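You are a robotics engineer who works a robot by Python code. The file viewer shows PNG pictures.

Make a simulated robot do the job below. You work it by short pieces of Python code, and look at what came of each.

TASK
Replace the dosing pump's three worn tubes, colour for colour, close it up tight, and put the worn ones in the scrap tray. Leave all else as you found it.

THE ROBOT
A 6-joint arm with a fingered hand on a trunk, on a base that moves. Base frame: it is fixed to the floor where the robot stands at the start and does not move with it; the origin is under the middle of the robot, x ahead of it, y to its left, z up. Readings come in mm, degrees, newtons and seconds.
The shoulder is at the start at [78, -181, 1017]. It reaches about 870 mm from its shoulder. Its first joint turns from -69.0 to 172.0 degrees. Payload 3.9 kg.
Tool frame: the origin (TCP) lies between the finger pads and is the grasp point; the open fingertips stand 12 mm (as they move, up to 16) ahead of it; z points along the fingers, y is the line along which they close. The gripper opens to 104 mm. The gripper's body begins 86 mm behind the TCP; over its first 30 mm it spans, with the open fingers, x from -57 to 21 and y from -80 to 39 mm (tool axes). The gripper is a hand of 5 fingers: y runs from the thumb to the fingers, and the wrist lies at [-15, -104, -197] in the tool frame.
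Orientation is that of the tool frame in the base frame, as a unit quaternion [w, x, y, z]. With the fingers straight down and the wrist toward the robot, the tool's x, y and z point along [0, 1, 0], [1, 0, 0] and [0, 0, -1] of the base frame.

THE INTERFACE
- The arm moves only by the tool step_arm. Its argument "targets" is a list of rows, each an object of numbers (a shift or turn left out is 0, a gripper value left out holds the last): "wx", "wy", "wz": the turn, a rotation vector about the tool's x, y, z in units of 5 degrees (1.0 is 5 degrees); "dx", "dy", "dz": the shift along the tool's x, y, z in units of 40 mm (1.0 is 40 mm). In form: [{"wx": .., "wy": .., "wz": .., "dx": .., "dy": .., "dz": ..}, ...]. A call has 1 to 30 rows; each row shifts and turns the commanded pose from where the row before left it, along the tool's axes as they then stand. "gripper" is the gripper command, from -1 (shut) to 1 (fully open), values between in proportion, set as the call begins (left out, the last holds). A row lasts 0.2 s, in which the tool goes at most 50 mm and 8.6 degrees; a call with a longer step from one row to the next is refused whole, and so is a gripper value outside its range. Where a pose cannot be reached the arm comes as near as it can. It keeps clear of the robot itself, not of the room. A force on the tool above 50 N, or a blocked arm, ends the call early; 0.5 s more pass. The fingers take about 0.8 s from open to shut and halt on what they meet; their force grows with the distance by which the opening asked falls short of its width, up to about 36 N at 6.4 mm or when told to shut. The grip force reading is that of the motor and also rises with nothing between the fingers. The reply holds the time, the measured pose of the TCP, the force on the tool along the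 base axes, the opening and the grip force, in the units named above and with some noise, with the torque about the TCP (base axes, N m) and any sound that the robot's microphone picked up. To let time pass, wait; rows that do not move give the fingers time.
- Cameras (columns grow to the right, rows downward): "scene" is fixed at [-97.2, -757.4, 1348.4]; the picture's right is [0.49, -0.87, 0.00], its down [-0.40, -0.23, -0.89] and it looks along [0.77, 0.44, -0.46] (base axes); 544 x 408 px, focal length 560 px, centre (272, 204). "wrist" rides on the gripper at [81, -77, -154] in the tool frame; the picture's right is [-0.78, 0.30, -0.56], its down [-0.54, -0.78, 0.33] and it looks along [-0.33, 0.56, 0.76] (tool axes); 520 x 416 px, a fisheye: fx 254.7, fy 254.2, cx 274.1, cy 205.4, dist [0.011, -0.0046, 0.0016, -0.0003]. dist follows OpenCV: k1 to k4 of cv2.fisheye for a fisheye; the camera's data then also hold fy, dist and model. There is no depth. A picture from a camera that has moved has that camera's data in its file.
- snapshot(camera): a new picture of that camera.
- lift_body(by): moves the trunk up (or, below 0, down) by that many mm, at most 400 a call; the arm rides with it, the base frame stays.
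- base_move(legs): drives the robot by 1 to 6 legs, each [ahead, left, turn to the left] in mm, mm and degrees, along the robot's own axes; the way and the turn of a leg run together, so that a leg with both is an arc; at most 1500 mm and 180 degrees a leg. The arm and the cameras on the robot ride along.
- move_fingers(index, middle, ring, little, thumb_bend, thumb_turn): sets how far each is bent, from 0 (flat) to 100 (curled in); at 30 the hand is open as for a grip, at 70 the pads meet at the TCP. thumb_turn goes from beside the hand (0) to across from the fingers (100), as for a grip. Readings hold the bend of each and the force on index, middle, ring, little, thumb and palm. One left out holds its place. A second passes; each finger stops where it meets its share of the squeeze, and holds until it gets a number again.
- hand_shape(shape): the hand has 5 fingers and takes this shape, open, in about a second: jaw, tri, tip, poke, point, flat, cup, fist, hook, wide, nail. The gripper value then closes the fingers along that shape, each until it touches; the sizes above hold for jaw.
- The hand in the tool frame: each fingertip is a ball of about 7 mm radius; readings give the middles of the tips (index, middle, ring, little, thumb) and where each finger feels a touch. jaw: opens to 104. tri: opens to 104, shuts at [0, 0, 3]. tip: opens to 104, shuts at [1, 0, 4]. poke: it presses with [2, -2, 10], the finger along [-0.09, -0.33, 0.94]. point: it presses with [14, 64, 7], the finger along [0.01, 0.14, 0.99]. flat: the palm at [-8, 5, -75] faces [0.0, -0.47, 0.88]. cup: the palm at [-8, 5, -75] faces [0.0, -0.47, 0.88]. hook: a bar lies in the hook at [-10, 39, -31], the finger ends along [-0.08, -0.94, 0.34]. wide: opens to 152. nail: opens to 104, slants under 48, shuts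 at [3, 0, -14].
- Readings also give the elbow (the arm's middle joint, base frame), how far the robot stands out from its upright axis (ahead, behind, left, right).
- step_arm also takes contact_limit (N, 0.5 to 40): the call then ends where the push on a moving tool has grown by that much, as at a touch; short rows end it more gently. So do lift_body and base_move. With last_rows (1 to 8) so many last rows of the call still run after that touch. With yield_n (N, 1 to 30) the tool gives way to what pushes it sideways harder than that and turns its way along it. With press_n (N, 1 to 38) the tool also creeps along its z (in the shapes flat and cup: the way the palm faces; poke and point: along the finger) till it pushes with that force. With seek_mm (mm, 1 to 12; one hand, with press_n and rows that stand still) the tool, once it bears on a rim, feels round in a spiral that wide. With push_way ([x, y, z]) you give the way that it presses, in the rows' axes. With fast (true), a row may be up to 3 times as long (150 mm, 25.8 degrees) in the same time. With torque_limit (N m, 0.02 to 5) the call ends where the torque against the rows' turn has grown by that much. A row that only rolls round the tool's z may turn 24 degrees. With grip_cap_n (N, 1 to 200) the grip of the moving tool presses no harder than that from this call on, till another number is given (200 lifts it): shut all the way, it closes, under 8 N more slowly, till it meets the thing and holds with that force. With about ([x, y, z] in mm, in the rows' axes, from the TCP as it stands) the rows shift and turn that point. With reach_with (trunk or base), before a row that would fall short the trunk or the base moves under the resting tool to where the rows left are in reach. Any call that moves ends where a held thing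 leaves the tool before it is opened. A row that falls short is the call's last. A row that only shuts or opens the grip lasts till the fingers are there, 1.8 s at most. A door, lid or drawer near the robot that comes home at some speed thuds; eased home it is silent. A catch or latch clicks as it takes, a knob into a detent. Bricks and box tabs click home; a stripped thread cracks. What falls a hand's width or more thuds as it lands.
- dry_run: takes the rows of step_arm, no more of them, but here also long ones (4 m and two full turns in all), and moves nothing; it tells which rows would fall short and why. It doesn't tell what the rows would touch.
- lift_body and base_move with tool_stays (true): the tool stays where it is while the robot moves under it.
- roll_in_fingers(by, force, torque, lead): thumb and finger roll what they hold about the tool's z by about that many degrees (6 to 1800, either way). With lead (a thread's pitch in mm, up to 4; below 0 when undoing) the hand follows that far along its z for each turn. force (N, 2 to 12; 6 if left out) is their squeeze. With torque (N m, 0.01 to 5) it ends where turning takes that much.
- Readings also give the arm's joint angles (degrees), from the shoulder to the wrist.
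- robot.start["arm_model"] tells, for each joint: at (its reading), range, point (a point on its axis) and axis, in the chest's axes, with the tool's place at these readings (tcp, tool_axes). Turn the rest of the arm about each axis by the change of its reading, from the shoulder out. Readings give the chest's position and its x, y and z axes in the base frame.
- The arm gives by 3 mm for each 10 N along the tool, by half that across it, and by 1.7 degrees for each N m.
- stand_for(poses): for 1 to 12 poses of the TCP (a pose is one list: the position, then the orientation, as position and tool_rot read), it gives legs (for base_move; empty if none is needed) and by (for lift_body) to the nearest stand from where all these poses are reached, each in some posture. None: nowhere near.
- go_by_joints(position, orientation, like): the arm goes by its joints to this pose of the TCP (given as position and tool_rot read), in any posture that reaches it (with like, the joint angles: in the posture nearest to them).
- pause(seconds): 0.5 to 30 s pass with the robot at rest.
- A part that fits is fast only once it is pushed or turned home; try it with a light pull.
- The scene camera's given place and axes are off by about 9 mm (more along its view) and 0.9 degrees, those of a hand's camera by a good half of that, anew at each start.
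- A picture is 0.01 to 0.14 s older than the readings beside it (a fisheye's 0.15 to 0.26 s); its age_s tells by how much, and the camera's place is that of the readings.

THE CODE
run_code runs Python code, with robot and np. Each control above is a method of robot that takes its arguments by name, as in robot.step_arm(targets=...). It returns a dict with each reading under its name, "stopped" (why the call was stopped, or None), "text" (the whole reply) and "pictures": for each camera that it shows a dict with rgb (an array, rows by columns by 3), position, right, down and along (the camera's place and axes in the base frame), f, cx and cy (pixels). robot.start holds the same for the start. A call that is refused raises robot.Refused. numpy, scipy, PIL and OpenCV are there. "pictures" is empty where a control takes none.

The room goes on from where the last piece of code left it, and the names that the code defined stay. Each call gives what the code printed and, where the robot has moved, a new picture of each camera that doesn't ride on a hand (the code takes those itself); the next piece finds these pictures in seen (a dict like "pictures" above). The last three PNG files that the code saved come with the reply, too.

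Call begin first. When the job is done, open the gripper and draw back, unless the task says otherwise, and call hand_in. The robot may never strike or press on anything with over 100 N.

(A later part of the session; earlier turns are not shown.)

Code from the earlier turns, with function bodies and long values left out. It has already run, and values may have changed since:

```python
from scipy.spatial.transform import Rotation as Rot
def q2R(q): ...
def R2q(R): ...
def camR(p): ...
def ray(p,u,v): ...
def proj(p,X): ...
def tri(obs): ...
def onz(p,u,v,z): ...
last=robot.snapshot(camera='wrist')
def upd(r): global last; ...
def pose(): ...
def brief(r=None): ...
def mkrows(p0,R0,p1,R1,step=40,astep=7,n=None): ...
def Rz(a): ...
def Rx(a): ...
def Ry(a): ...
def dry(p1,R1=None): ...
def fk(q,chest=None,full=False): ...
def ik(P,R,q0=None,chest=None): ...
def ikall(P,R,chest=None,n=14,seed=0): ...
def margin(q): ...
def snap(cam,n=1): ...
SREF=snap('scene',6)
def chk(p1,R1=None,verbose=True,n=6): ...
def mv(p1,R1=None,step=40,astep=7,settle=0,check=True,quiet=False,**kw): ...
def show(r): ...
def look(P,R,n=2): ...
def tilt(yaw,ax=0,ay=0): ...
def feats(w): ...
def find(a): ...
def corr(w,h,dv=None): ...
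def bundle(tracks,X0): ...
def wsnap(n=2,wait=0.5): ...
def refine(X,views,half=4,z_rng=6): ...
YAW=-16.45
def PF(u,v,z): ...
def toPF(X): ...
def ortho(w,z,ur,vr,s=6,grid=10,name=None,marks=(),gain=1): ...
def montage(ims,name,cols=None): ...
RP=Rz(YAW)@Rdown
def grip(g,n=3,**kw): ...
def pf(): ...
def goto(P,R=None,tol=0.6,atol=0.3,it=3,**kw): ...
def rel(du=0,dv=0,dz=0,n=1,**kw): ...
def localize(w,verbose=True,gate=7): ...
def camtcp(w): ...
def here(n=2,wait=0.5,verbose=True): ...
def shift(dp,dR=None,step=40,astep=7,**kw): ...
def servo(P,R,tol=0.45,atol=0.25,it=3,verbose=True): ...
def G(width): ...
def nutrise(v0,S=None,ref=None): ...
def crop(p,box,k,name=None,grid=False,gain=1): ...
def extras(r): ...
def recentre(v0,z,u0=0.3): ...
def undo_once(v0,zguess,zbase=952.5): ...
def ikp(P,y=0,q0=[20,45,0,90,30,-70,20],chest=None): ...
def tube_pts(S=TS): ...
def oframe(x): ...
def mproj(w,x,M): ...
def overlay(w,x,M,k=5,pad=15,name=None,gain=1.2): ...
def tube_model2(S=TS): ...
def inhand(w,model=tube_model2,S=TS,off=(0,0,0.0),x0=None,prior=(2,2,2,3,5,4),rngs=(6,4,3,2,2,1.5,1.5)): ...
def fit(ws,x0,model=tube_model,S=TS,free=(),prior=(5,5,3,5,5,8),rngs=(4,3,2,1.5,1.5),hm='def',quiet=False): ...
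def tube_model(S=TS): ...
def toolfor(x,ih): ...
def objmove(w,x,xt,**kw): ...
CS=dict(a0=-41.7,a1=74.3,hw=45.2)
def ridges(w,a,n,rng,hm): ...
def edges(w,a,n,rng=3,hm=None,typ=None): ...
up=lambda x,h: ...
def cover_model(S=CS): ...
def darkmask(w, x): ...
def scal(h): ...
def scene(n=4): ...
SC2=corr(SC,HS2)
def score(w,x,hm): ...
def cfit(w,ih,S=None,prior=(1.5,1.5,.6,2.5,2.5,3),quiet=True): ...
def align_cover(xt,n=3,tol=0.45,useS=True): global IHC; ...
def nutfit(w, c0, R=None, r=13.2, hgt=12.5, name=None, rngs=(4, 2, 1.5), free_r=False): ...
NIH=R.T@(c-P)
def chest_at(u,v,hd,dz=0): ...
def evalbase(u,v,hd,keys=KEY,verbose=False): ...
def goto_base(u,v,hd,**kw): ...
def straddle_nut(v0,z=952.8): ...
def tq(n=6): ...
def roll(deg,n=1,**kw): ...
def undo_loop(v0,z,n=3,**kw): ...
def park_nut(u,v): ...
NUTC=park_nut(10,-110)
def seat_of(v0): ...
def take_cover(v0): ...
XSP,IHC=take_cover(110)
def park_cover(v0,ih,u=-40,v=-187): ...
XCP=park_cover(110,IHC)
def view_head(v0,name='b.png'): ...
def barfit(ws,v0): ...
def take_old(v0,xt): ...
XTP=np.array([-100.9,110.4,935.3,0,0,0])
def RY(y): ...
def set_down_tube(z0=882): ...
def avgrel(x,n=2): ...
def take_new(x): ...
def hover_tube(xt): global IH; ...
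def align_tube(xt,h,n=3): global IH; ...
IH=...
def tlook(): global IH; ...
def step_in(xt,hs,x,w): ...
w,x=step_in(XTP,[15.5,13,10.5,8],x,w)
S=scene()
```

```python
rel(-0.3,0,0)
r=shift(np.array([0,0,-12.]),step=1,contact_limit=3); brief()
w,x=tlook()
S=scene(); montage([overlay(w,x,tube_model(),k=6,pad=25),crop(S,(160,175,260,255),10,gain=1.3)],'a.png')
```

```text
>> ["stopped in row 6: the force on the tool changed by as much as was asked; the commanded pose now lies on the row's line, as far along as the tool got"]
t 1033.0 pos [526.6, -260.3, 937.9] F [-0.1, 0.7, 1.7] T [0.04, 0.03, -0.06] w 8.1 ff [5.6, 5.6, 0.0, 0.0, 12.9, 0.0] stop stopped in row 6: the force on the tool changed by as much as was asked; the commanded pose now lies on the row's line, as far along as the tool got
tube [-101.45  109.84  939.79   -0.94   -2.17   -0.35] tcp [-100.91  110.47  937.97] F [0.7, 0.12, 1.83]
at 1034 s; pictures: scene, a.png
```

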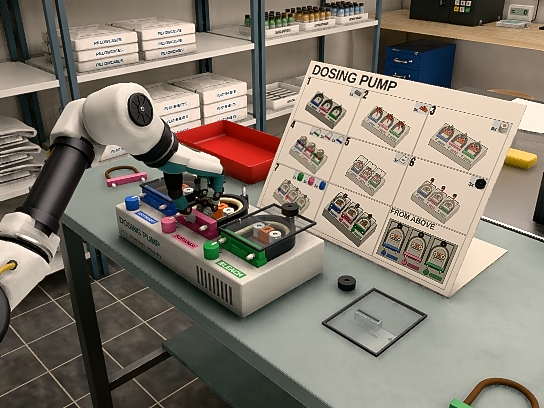

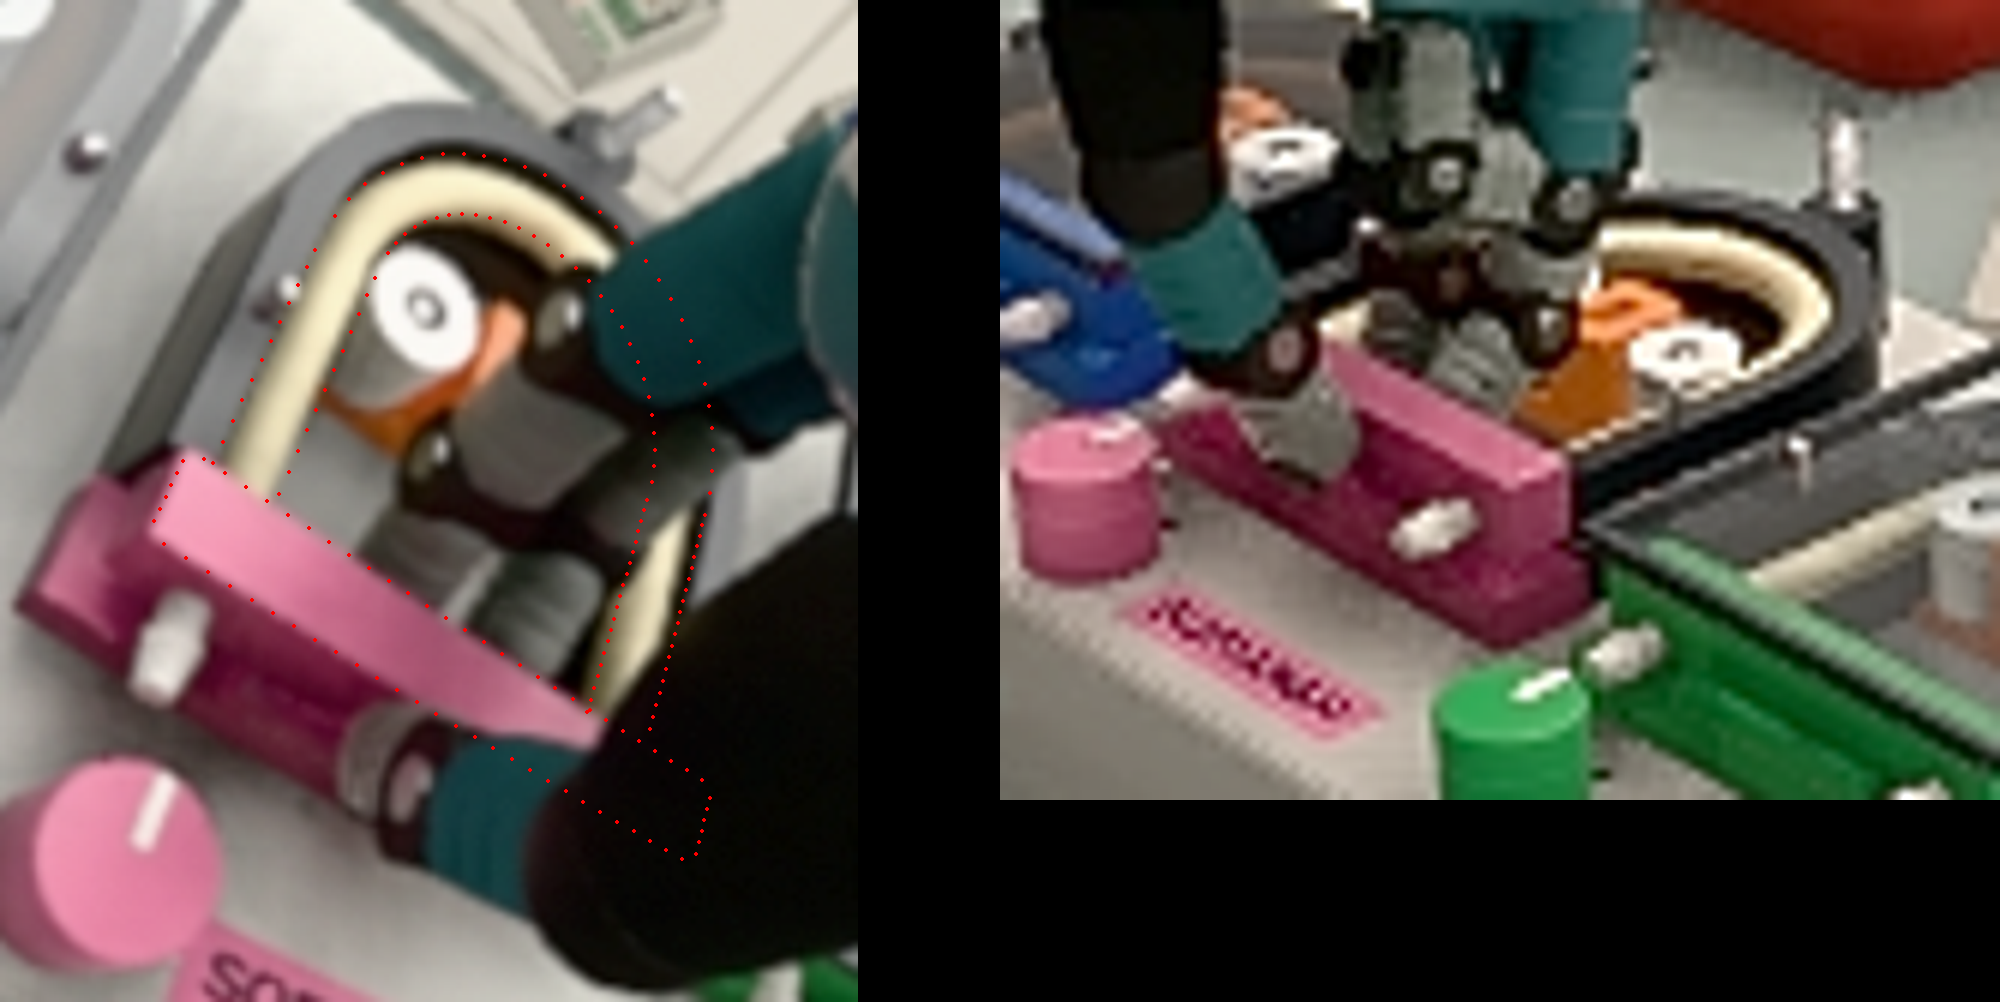

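```python
rel(0.5,0.3,0.2); w,x=tlook()
grip(G(18),3); brief()
w=here(); S=scene(); im=crop(S,(160,175,260,255),10,gain=1.3)
shift(np.array([0,0,25.]),step=5); mv(PF(-80,100,988),RP,quiet=True)
HP2=view_head(110); barfit(HP2,110)
S=scene(); montage([im,crop(S,(160,175,260,255),10,gain=1.3)],'a.png')
```

```text
tube [-101.2   109.96  940.18   -1.03   -2.37   -0.41] tcp [-100.51  110.51  938.33] F [-0.04, -0.32, 0.04]
t 1036.0 pos [527.1, -260.2, 938.3] F [0.8, 0.5, -0.1] T [-0.03, -0.01, 0.0] w 17.9 ff [0.1, 0.0, 0.1, 0.1, 0.1, 0.0] stop None
seen [-100.35  110.64  938.26] [-1.94 -2.82  0.59] read [-101.52  110.06  938.3 ] meanF [-0.43, -0.03, -0.04]
seen [-31.05  41.22 988.66] [-0.01 -0.01  0.11] read [-33.    41.14 988.6 ] meanF [-0.07, 0.13, -0.15]
seen [ 23.74  70.44 985.76] [-0.02 -0.01  0.14] read [ 23.72  70.09 985.5 ] meanF [-0.14, -0.04, 0.54]
fit [-101.09  110.07  932.79    0.13    0.43   -0.27] n 272 med px 0.31
at 1042 s; pictures: scene, b.png, a.png
```

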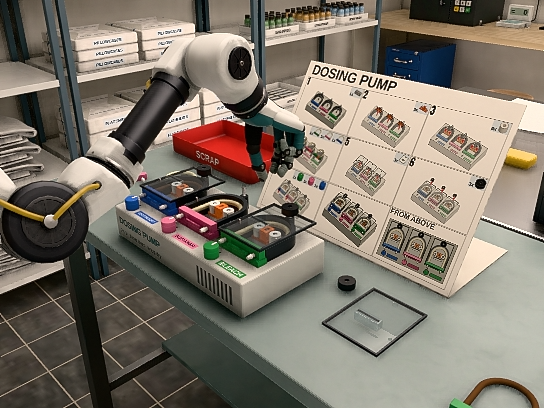

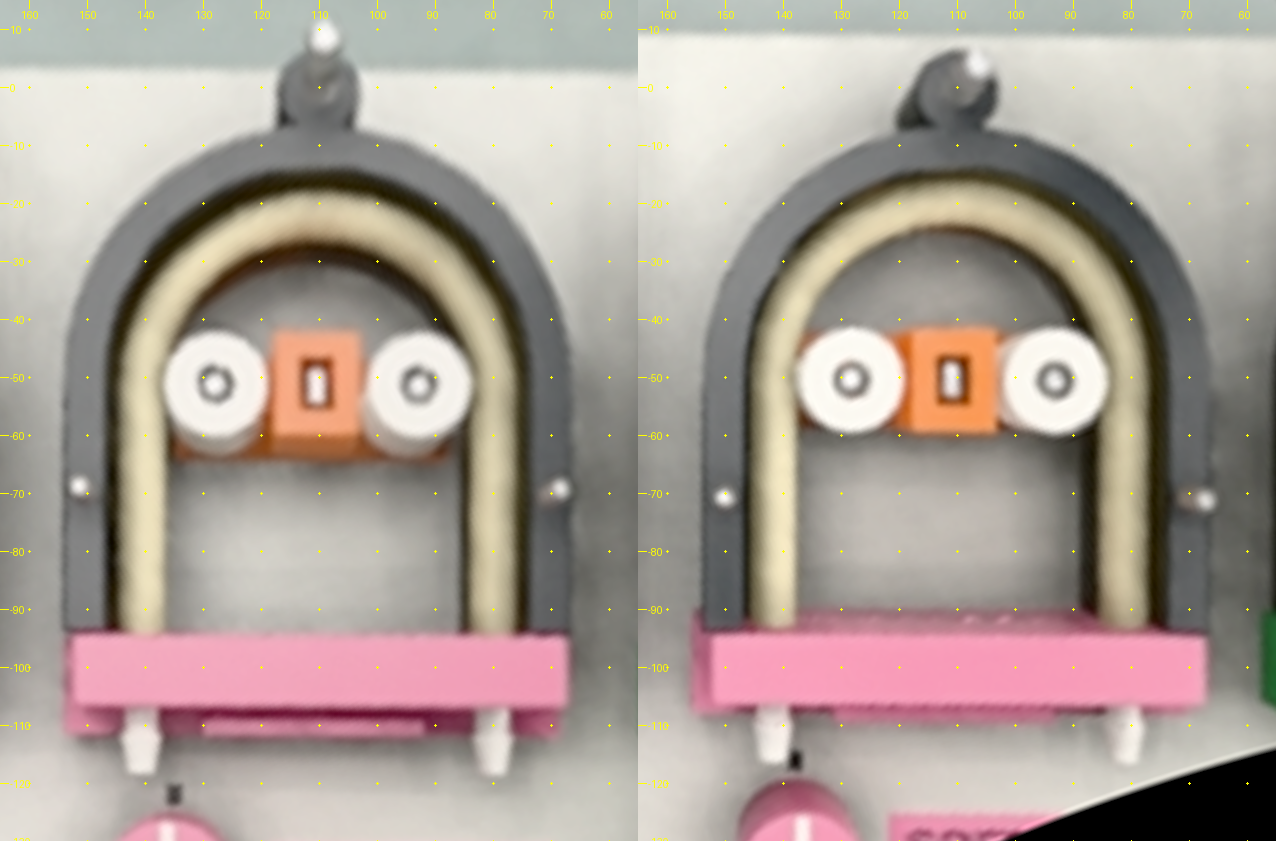

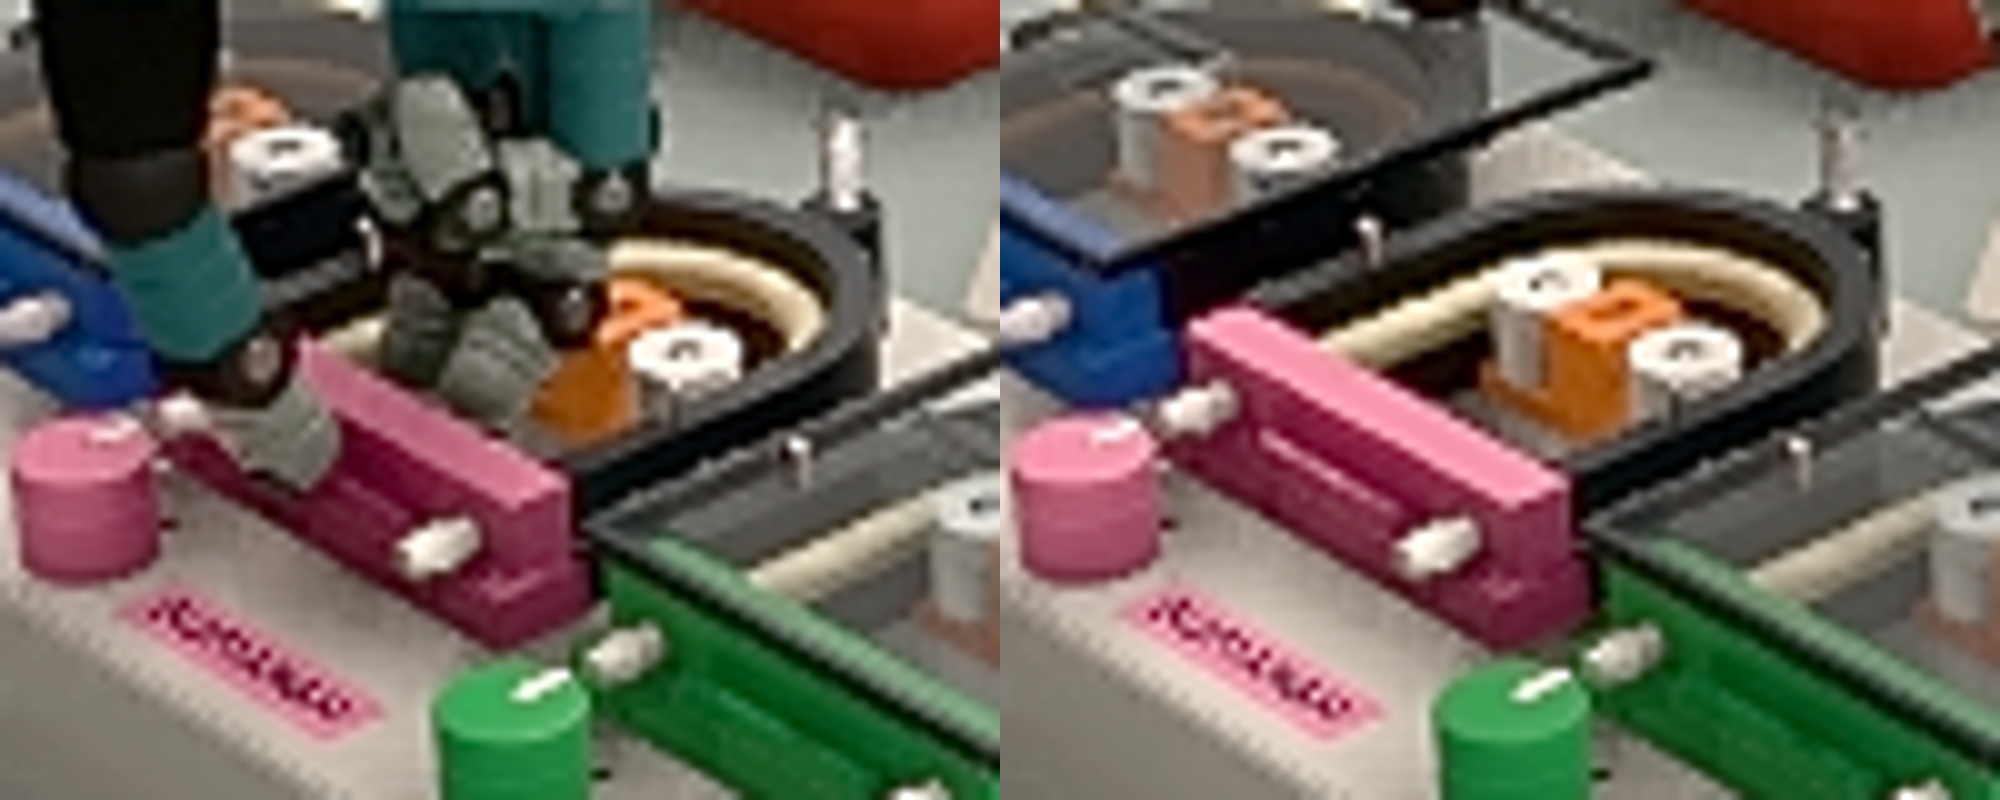

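```python
def fetch_cover(xc):
    global IHC
    grip(G(22),2,grip_cap_n=12)
    mv(PF(-30,-120,990),RP,quiet=True); mv(PF(xc[0],xc[1],950),RP,quiet=True); mv(PF(xc[0],xc[1],886),RY(xc[5]),quiet=True)
    def lk(x):
        w=wsnap(2); x=fit([w],x,cover_model,CS,prior=(3,3,.1,.1,.1,2),rngs=(5,3,2,1.5,1),quiet=True); P,R=camtcp(w); d=x[:3]-toPF(P); print('rel',d,x[5],last['mean force']); return w,x,d,R
    w,x,d,R=lk(xc); shift(Rz(YAW)@np.array([d[0],d[1],0]),RY(x[5])@R.T)
    r=shift(np.array([0,0,-23.]),step=1.5,contact_limit=2); brief()
    w,x,d,R=lk(x)
    if np.hypot(*d[:2])>.9: shift(Rz(YAW)@np.array([d[0],d[1],0.3])); w,x,d,R=lk(x)
    assert abs(d[2]+14)<3
    grip(-1,1,grip_cap_n=12); grip(-1,3); brief(); print(last['fingertips'],last.get('mean force'))
    shift(np.array([0,0,8.]),step=2); shift(np.array([0,0,25.]),step=6)
    w=wsnap(3); IHC,x,h=cfit(w,(RP.T@np.array([0,0,-14.]),RP.T@Rz(YAW))); print('held',x,h)
    return w,x
def hover_cover(xs):
    global IHC
    Rl=toolfor([0,0,0,0,0,0],IHC)[1]
    mv(PF(-35,-187,965),Rl,step=15,quiet=True); mv(PF(-30,-120,992),step=15,quiet=True); mv(PF(-45,xs[1],995),step=20,quiet=True)
    mv(*toolfor(up(xs,38),IHC),step=10,quiet=True)
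    w,x=align_cover(up(xs,22),n=2)
    objmove(w,x,up(xs,19)); w,x=align_cover(up(xs,19),n=2)
    S=scene(); montage([overlay(w,x,cover_model(),k=5),overlay(S,x,cover_model(),k=8)],'a.png'); return w,x
w,x=fetch_cover(XCP); overlay(w,x,cover_model(),k=5,name='b.png')
XSP2=np.array([-65.55,110.7,939.3,0.2,-0.3,-0.2])
w,x=hover_cover(XSP2)
```

```text
rel [ -0.67   2.13 -31.56] -0.22141526936873712 [0.02, 0.27, -0.31]
  >> ["stopped in row 16: the force on the tool changed by as much as was asked; the commanded pose now lies on the row's line, as far along as the tool got"]
t 1052.1 pos [500.3, -563.5, 866.7] F [0.1, 0.0, 0.8] T [-0.02, -0.04, -0.03] w 22.4 ff [0.6, 0.0, 0.0, 0.0, 0.3, 0.0] stop stopped in row 16: the force on the tool changed by as much as was asked; the commanded pose now lies on the row's line, as far along as the tool got
rel [  0.79  -1.   -14.01] -0.25268294428548105 [0.1, 0.36, 0.64]
rel [  0.39  -0.11 -15.33] -0.15802452872366937 [0.26, -0.16, 1.37]
t 1055.8 pos [501.9, -564.5, 865.1] F [-0.4, 0.3, 0.3] T [0.0, -0.05, 0.02] w 10.2 ff [6.4, 5.4, 0.0, 0.0, 11.6, 0.1] stop None
[[8.5, 10.8, 4.6], [-9.2, 11.4, 4.8], [-24.9, -7.0, -62.4], [-36.1, -8.1, -68.7], [0.5, -13.4, 3.1]] [-0.3, 0.0, 0.73]
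held [ -41.18 -189.52  884.31    0.44    0.35   -0.04] [ -0.55   0.5  -14.31   0.66   0.36   0.31]
cover [-64.75 111.59 978.48  -0.11   0.57   0.55] inhand [ -0.91   0.58 -13.68   0.47   0.87   0.79] F [-0.07, 0.1, -0.52] [5.5, 5.5, 0.0, 0.0, 11.7, 0.0]
cover [-64.73 109.75 961.61   0.68  -0.3    0.26] inhand [ -1.47   0.27 -12.92   0.84   1.     1.49] F [-0.02, -0.57, -0.59] [5.5, 5.5, 0.1, 0.1, 11.7, 0.0]
cover [-65.22 110.6  957.32  -0.13  -0.79  -1.74] inhand [ -1.01   0.26 -13.45   0.3    0.78   0.01] F [0.2, 0.07, -0.45] [5.4, 5.4, 0.0, 0.0, 11.7, 0.1]
cover [-65.3  110.7  957.34   0.07  -0.37  -0.54] inhand [ -1.02   0.46 -13.52   0.12   0.75  -0.27] F [0.27, 0.3, -0.77] [5.5, 5.4, 0.1, 0.0, 11.7, 0.0]
at 1070 s; pictures: scene, b.png, a.png
```

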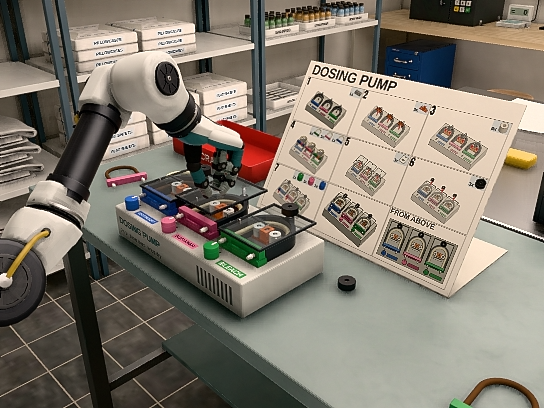

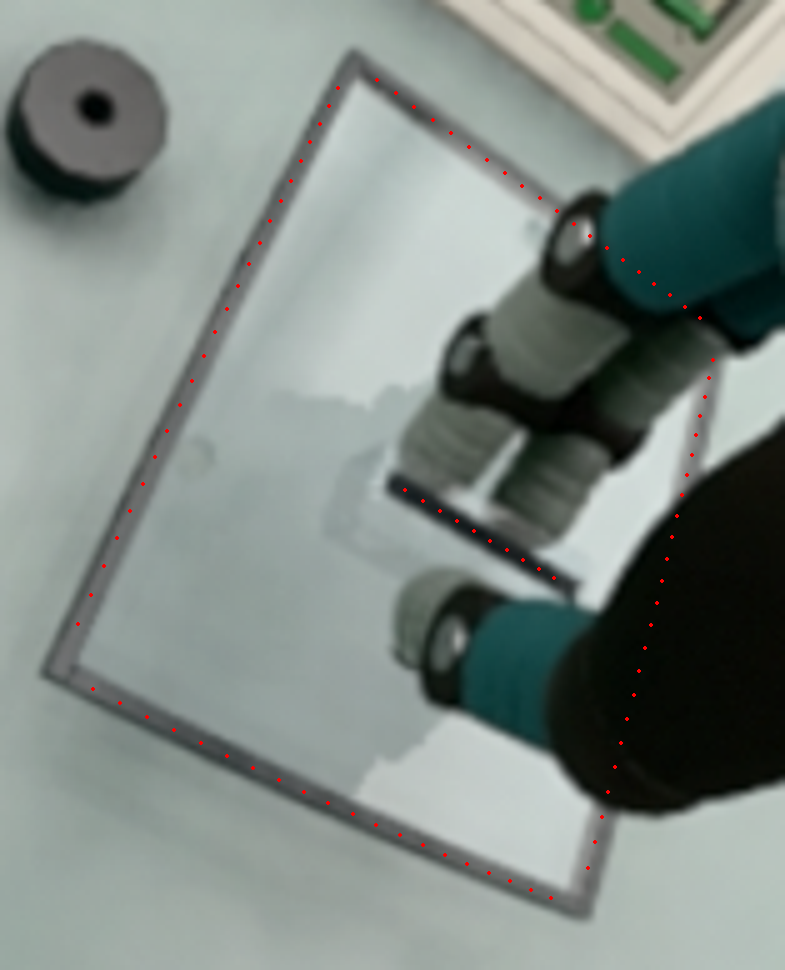

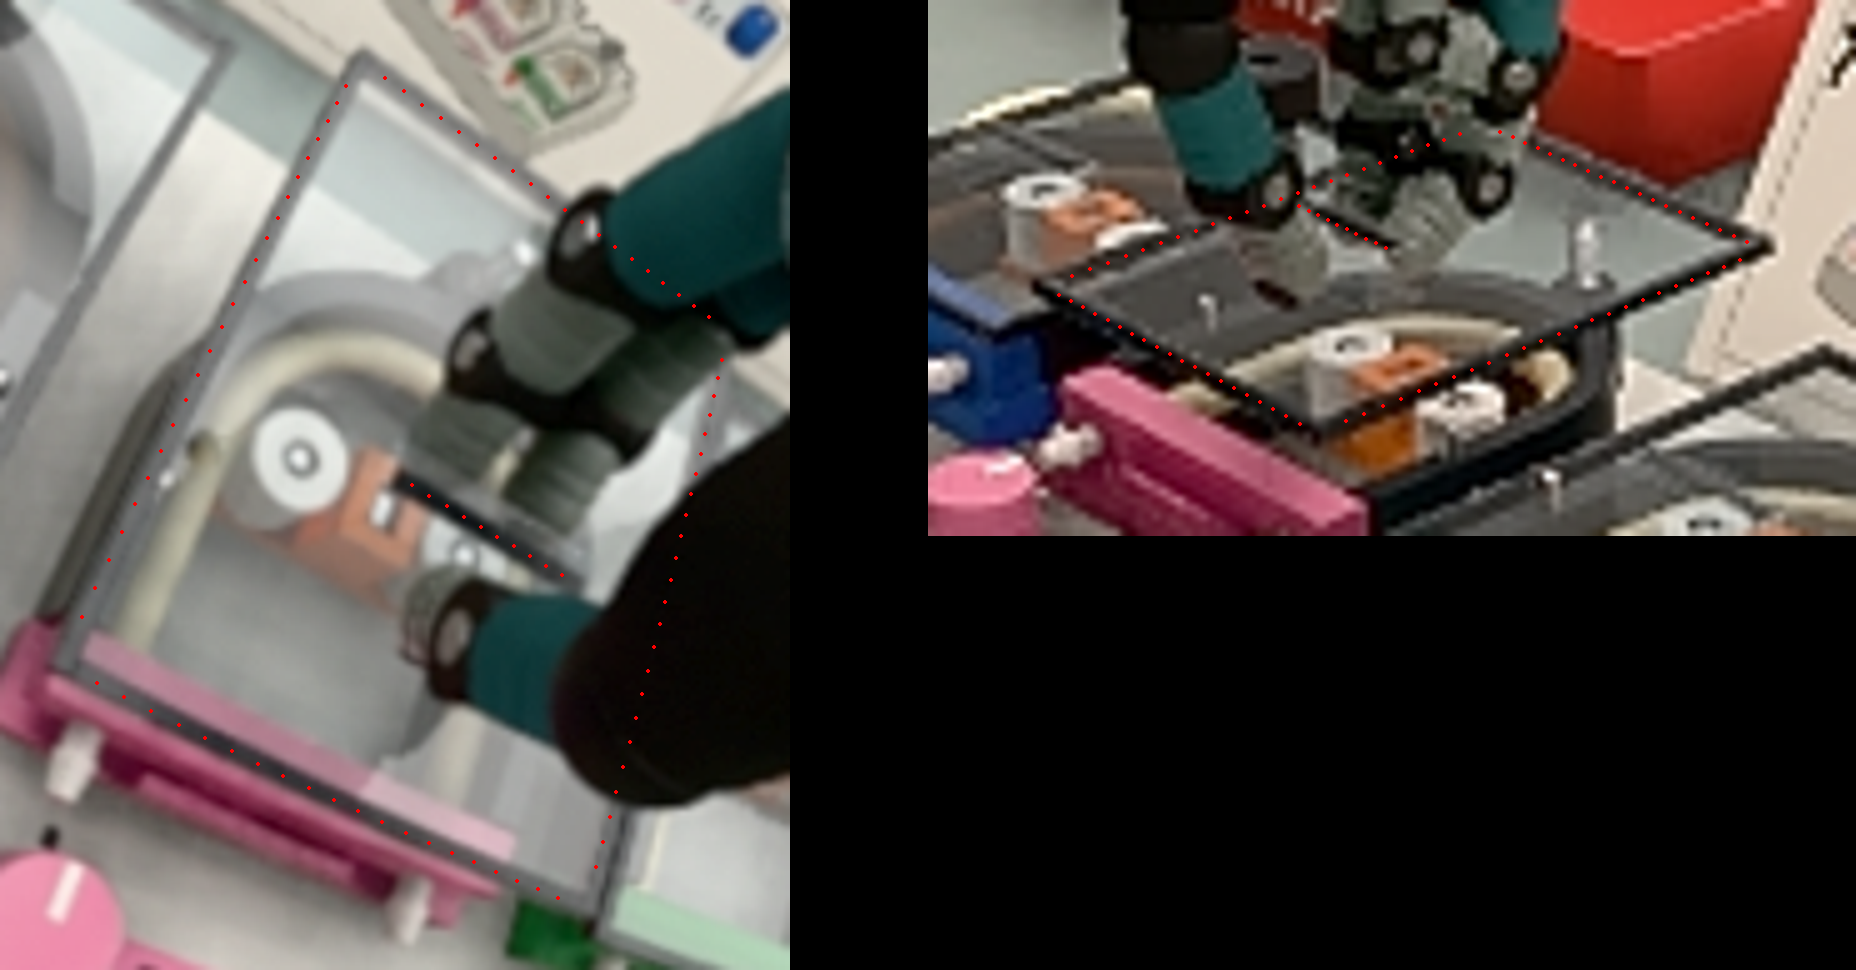

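```python
def clook():
    global IHC
    w=here(2,verbose=False);S=scene(3); IHC,x,h=cfit(w,IHC,S); print('cover',x,'F',last['mean force']); return w,S,x
def lower_cover(xs):
    r=shift(np.array([0,0,-9.]),step=1,contact_limit=1.5)
    w,S,x=clook()
    if not r['stopped'] and abs(x[4]-xs[4])<2.5:
        objmove(w,x,up(xs,7.5),step=1); w,x=align_cover(up(xs,7.5),n=2)
        r=shift(np.array([0,0,-11.]),step=.8,contact_limit=2.5)
        w,S,x=clook()
    u,v=proj(SC2,PF(-50,xs[1],940)).astype(int)
    montage([overlay(w,x,cover_model(),k=5),crop(S,(u-55,v-50,u+55,v+40),9,gain=1.3)],'a.png'); return w,x
w,x=lower_cover(XSP2)
```

```text
cover [-64.64 110.68 949.65  -0.11  -0.35  -0.15] F [0.08, 0.03, -0.3]
cover [-65.62 111.33 946.14  -0.48  -0.66  -0.2 ] inhand [ -0.87   0.33 -13.67  -0.46   0.48   0.05] F [-0.12, -0.32, -0.97] [5.3, 5.9, 0.0, 0.0, 11.6, 0.0]
cover [-66.02 109.93 946.39   0.09  -0.31   0.07] inhand [ -0.87   0.35 -13.71  -0.29   0.38   0.32] F [-0.13, 0.05, -0.62] [5.3, 6.0, 0.0, 0.0, 11.6, 0.0]
  >> ["stopped in row 14: the force on the tool changed by as much as was asked; the commanded pose now lies on the row's line, as far along as the tool got"]
cover [-65.74 110.02 938.84   0.23  -0.35  -0.28] F [0.49, 0.3, -0.46]
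at 1079 s; pictures: scene, a.png
```

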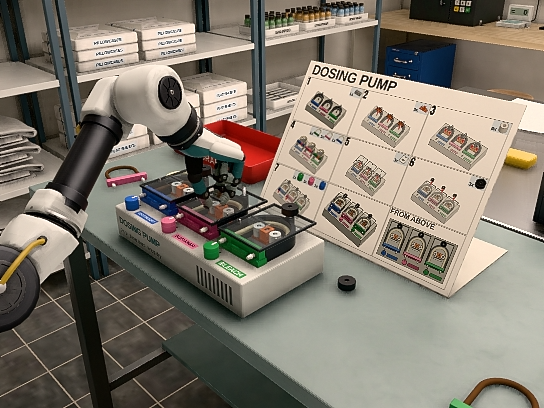

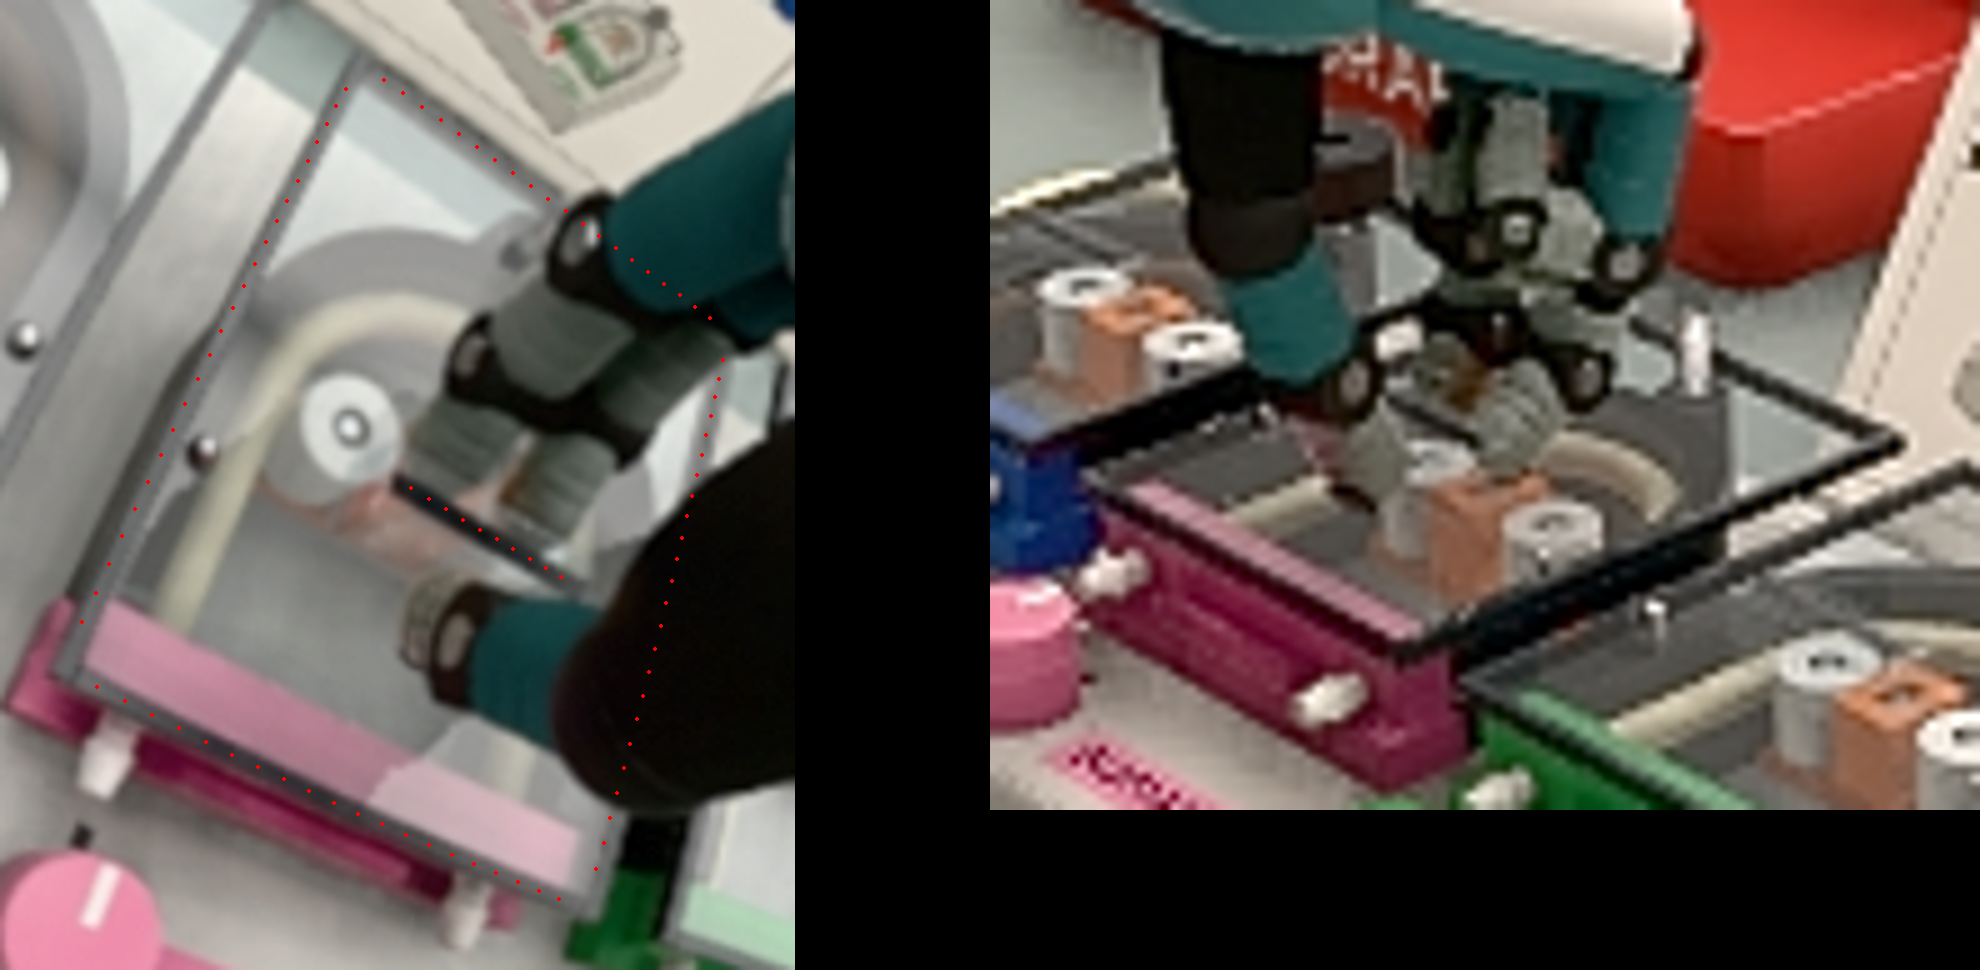

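```python
def release_cover(v0):
    grip(G(22),3); shift(np.array([0,0,25.]),step=5)
    mv(PF(-30,v0-80,992),RP,quiet=True); A1=here(3); S=scene(4)
    u,v=proj(SC2,PF(-50,v0,940)).astype(int)
    montage([ortho(A1,939.5,(-130,20),(v0-55,v0+55),4.5),crop(S,(u-55,v-45,u+55,v+40),6,gain=1.3),crop(SREF,(u-55,v-45,u+55,v+40),6,gain=1.3)],'b.png')
def fetch_nut(c):
    global NIH
    upd(robot.hand_shape(shape='tip')); grip(G(42),3,grip_cap_n=6)
    cp=toPF(c); mv(PF(cp[0],cp[1],990),RP,quiet=True); mv(PF(cp[0],cp[1],880),RP,quiet=True)
    w=here(); c,_=nutfit(w,np.r_[c[:2],863.2]); P,R=camtcp(w); print('rel',toPF(c)-toPF(P))
    shift(np.r_[c[:2]-P[:2],0],RP@R.T)
    r=shift(np.array([0,0,-20.]),step=1.5,contact_limit=2); brief()
    w=here(); c,im1=nutfit(w,c); P,R=camtcp(w); d=toPF(c)-toPF(P); print('rel',d)
    assert abs(d[2])<3
    rel(d[0]-.5,d[1],0.5)
    grip(-1,1,grip_cap_n=6); grip(-1,3); brief(); print(last['fingertips'],last.get('touch'),last.get('mean force'))
    shift(np.array([0,0,25.]),step=5)
    w=wsnap(); P,R=camtcp(w); c,im1=nutfit(w,P+[0,0,.3]); NIH=R.T@(c-P); print('nut in tool',NIH)
    mv(PF(cp[0],cp[1],992),RP,quiet=True); return im1
def nut_on(u0,v0,im1):
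    global NIH
    mv(PF(u0,v0,992),RP,step=25,quiet=True)
    w=servo(PF(u0,v0,975)-RP@NIH,RP); P,R=camtcp(w); c,im2=nutfit(w,P+R@NIH); NIH=R.T@(c-P); print('nut in tool',NIH)
    w=servo(PF(u0,v0,967)-RP@NIH,RP,it=4)
    r=shift(np.array([0,0,-14.]),step=.7,contact_limit=1.5); brief()
    w=here(); P,R=camtcp(w); c,im2=nutfit(w,P+R@NIH); print('nut in tool',R.T@(c-P),'nut',toPF(c))
    S=scene(); u,v=proj(SC2,PF(0,v0,950)).astype(int)
    montage([im1,im2,crop(S,(u-20,v-25,u+20,v+25),14,gain=1.3)],'a.png'); return P
release_cover(110)
im1=fetch_nut(NUTC)
P=nut_on(0.2,109.9,im1)
```

```text
seen [-28.52  30.76 993.33] [ 0.4  -0.03  0.11] read [-29.19  29.65 993.7 ] meanF [0.13, -0.02, -0.37]
seen [  11.64 -109.86  877.03] [-0.22  0.21  0.22] read [  12.17 -110.79  876.9 ] meanF [-0.09, -0.07, -0.17]
rel [ -1.3   -0.93 -13.83]
  >> ["stopped in row 14: the force on the tool changed by as much as was asked; the commanded pose now lies on the row's line, as far along as the tool got"]
t 1093.8 pos [570.3, -504.2, 862.6] F [0.6, 0.2, 1.6] T [-0.01, -0.02, -0.01] w 42.5 ff [0.4, 0.1, 0.1, 0.1, 0.6, 0.0] stop stopped in row 14: the force on the tool changed by as much as was asked; the commanded pose now lies on the row's line, as far along as the tool got
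seen [   9.21 -109.74  862.32] [-0.14 -0.46 -0.32] read [   9.1  -111.69  861.6 ] meanF [-0.08, 0.7, 1.05]
rel [ 1.01 -0.92  0.88]
t 1097.1 pos [570.7, -505.4, 863.1] F [-0.3, 0.3, -0.2] T [0.0, 0.01, -0.02] w 20.3 ff [5.6, 0.1, 0.1, 0.1, 5.6, 0.1] stop None
[[0.4, 15.6, 3.5], [-7.3, -3.4, -57.6], [-25.0, -6.5, -64.1], [-35.6, -6.7, -69.4], [1.2, -20.3, 2.3]] [[0.8, 11.0, 4.2], None, None, None, [-0.7, -15.4, 2.6]] [0.26, 0.1, -0.12]
nut in tool [-0.08 -0.7  -0.3 ]
servo [  1.18 109.41 974.13] [0.35 0.05 0.06]
nut in tool [ 0.49 -0.59 -0.3 ]
servo [  0.68 109.6  967.14] [-0.    0.12  0.18]
  >> ["stopped in row 9: the force on the tool changed by as much as was asked; the commanded pose now lies on the row's line, as far along as the tool got"]
t 1112.5 pos [624.4, -289.3, 962.7] F [0.0, -1.4, 0.4] T [0.03, -0.03, 0.03] w 20.7 ff [6.0, 0.0, 0.0, 0.1, 5.2, 0.1] stop stopped in row 9: the force on the tool changed by as much as was asked; the commanded pose now lies on the row's line, as far along as the tool got
seen [  0.36 109.28 963.01] [-0.01  0.1   0.18] read [ -0.02 109.89 962.8 ] meanF [0.45, -0.69, -0.3]
nut in tool [ 0.01 -0.43 -0.3 ] nut [ -0.07 109.3  963.32]
at 1113 s; pictures: scene, b.png
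```

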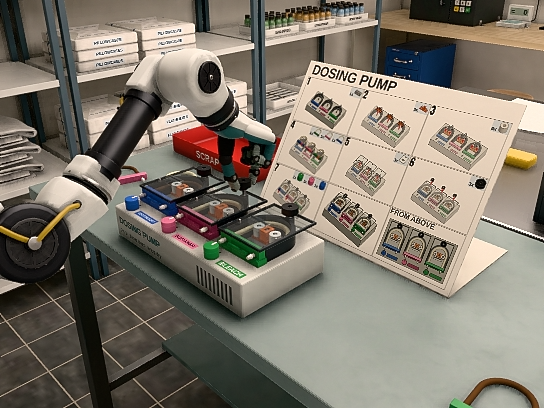

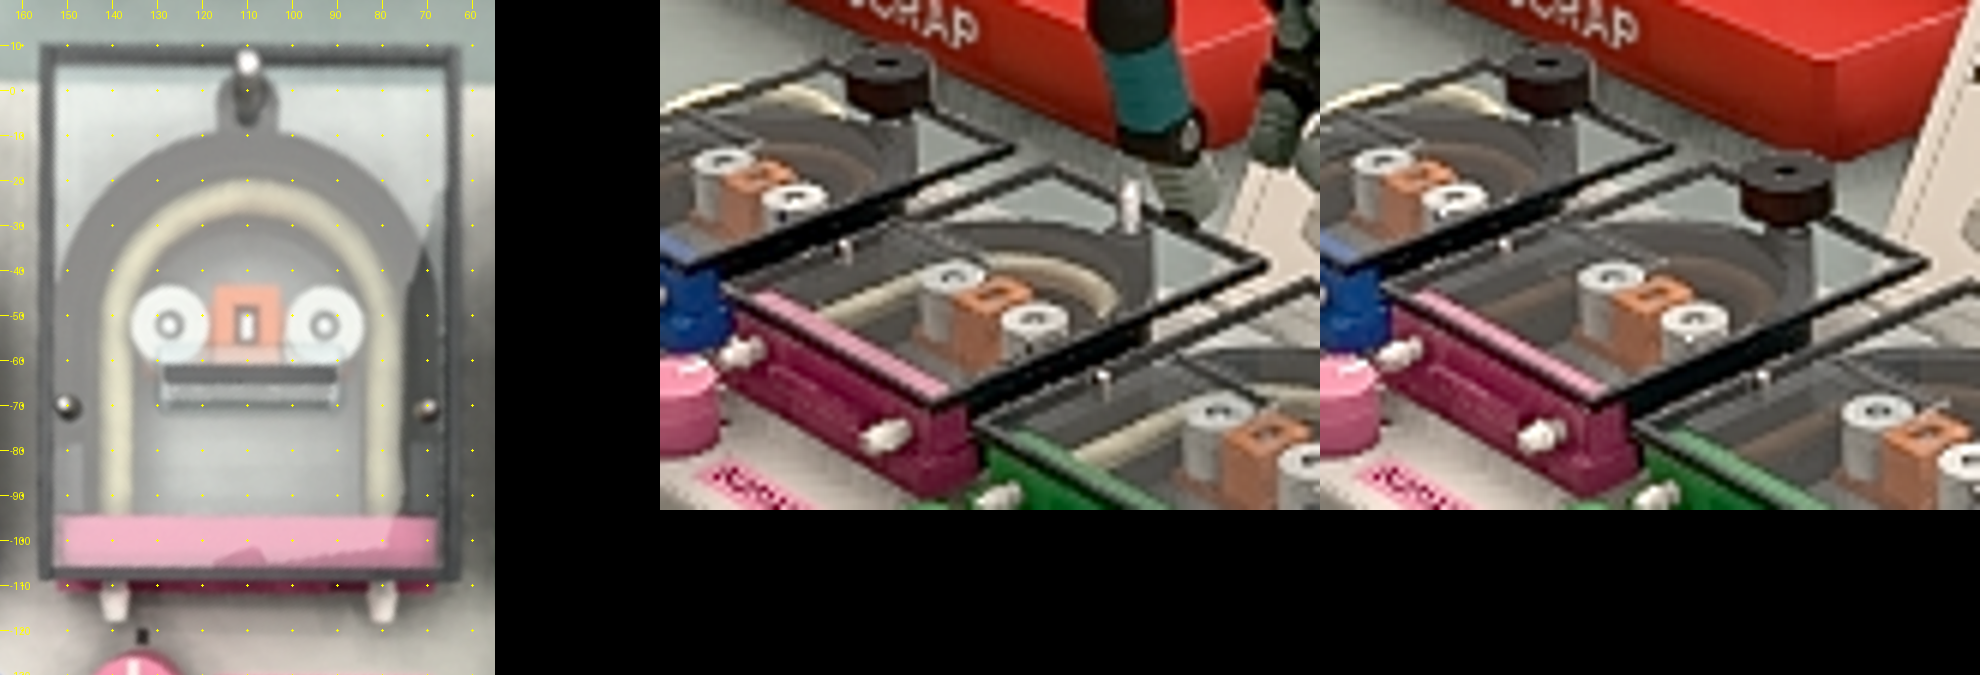

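View /workdir/runs/start0/a.png

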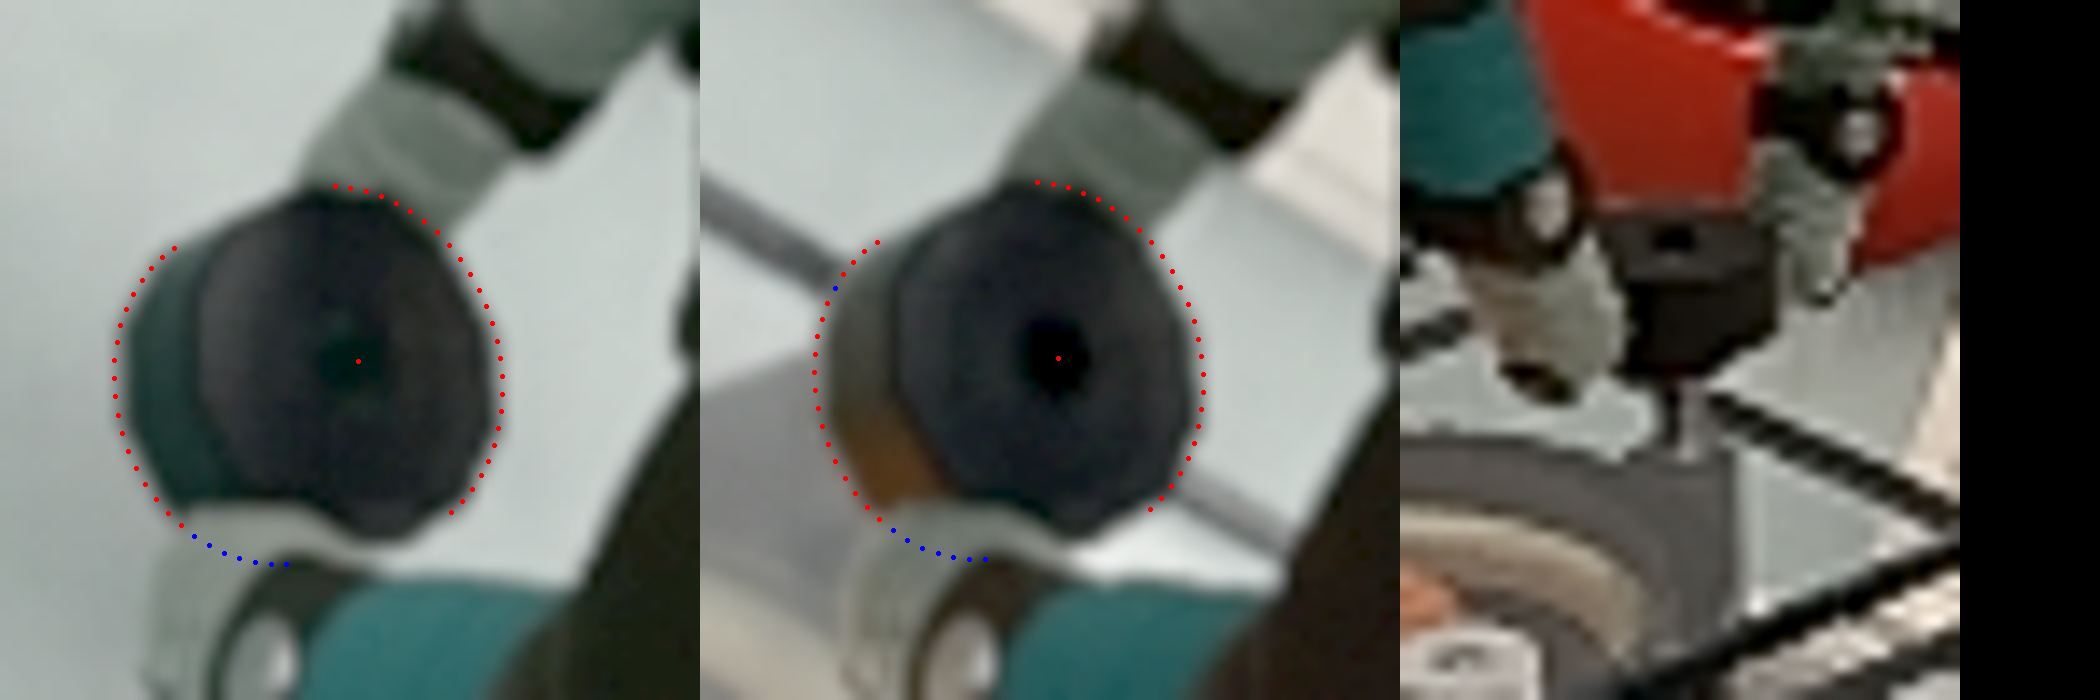

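```python
def nut_try(du,dv,v0):
    rel(du,dv,0.8)
    r=shift(np.array([0,0,-9.]),step=.6,contact_limit=1.8); brief()
    w=here(); P,R=camtcp(w); c,im2=nutfit(w,P+R@NIH); print('nut in tool',R.T@(c-P),'nut',toPF(c))
    S=scene(); u,v=proj(SC2,PF(0,v0,950)).astype(int)
    montage([im2,crop(S,(u-20,v-25,u+20,v+25),14,gain=1.3)],'a.png'); return P
P=nut_try(0.7,-0.6,110)
```

```text
>> ["stopped in row 12: the force on the tool changed by as much as was asked; the commanded pose now lies on the row's line, as far along as the tool got"]
t 1116.5 pos [624.3, -290.1, 955.1] F [1.1, -2.3, 0.1] T [0.03, -0.03, 0.01] w 20.9 ff [6.1, 0.0, 0.0, 0.1, 5.0, 0.1] stop stopped in row 12: the force on the tool changed by as much as was asked; the commanded pose now lies on the row's line, as far along as the tool got
seen [  1.29 109.22 957.42] [0.02 0.15 0.2 ] read [  0.39 108.87 955.4 ] meanF [-0.53, -0.62, -1.51]
nut in tool [ 0.04 -1.14 -0.3 ] nut [  0.16 109.26 957.72]
at 1117 s; pictures: scene, a.png
```

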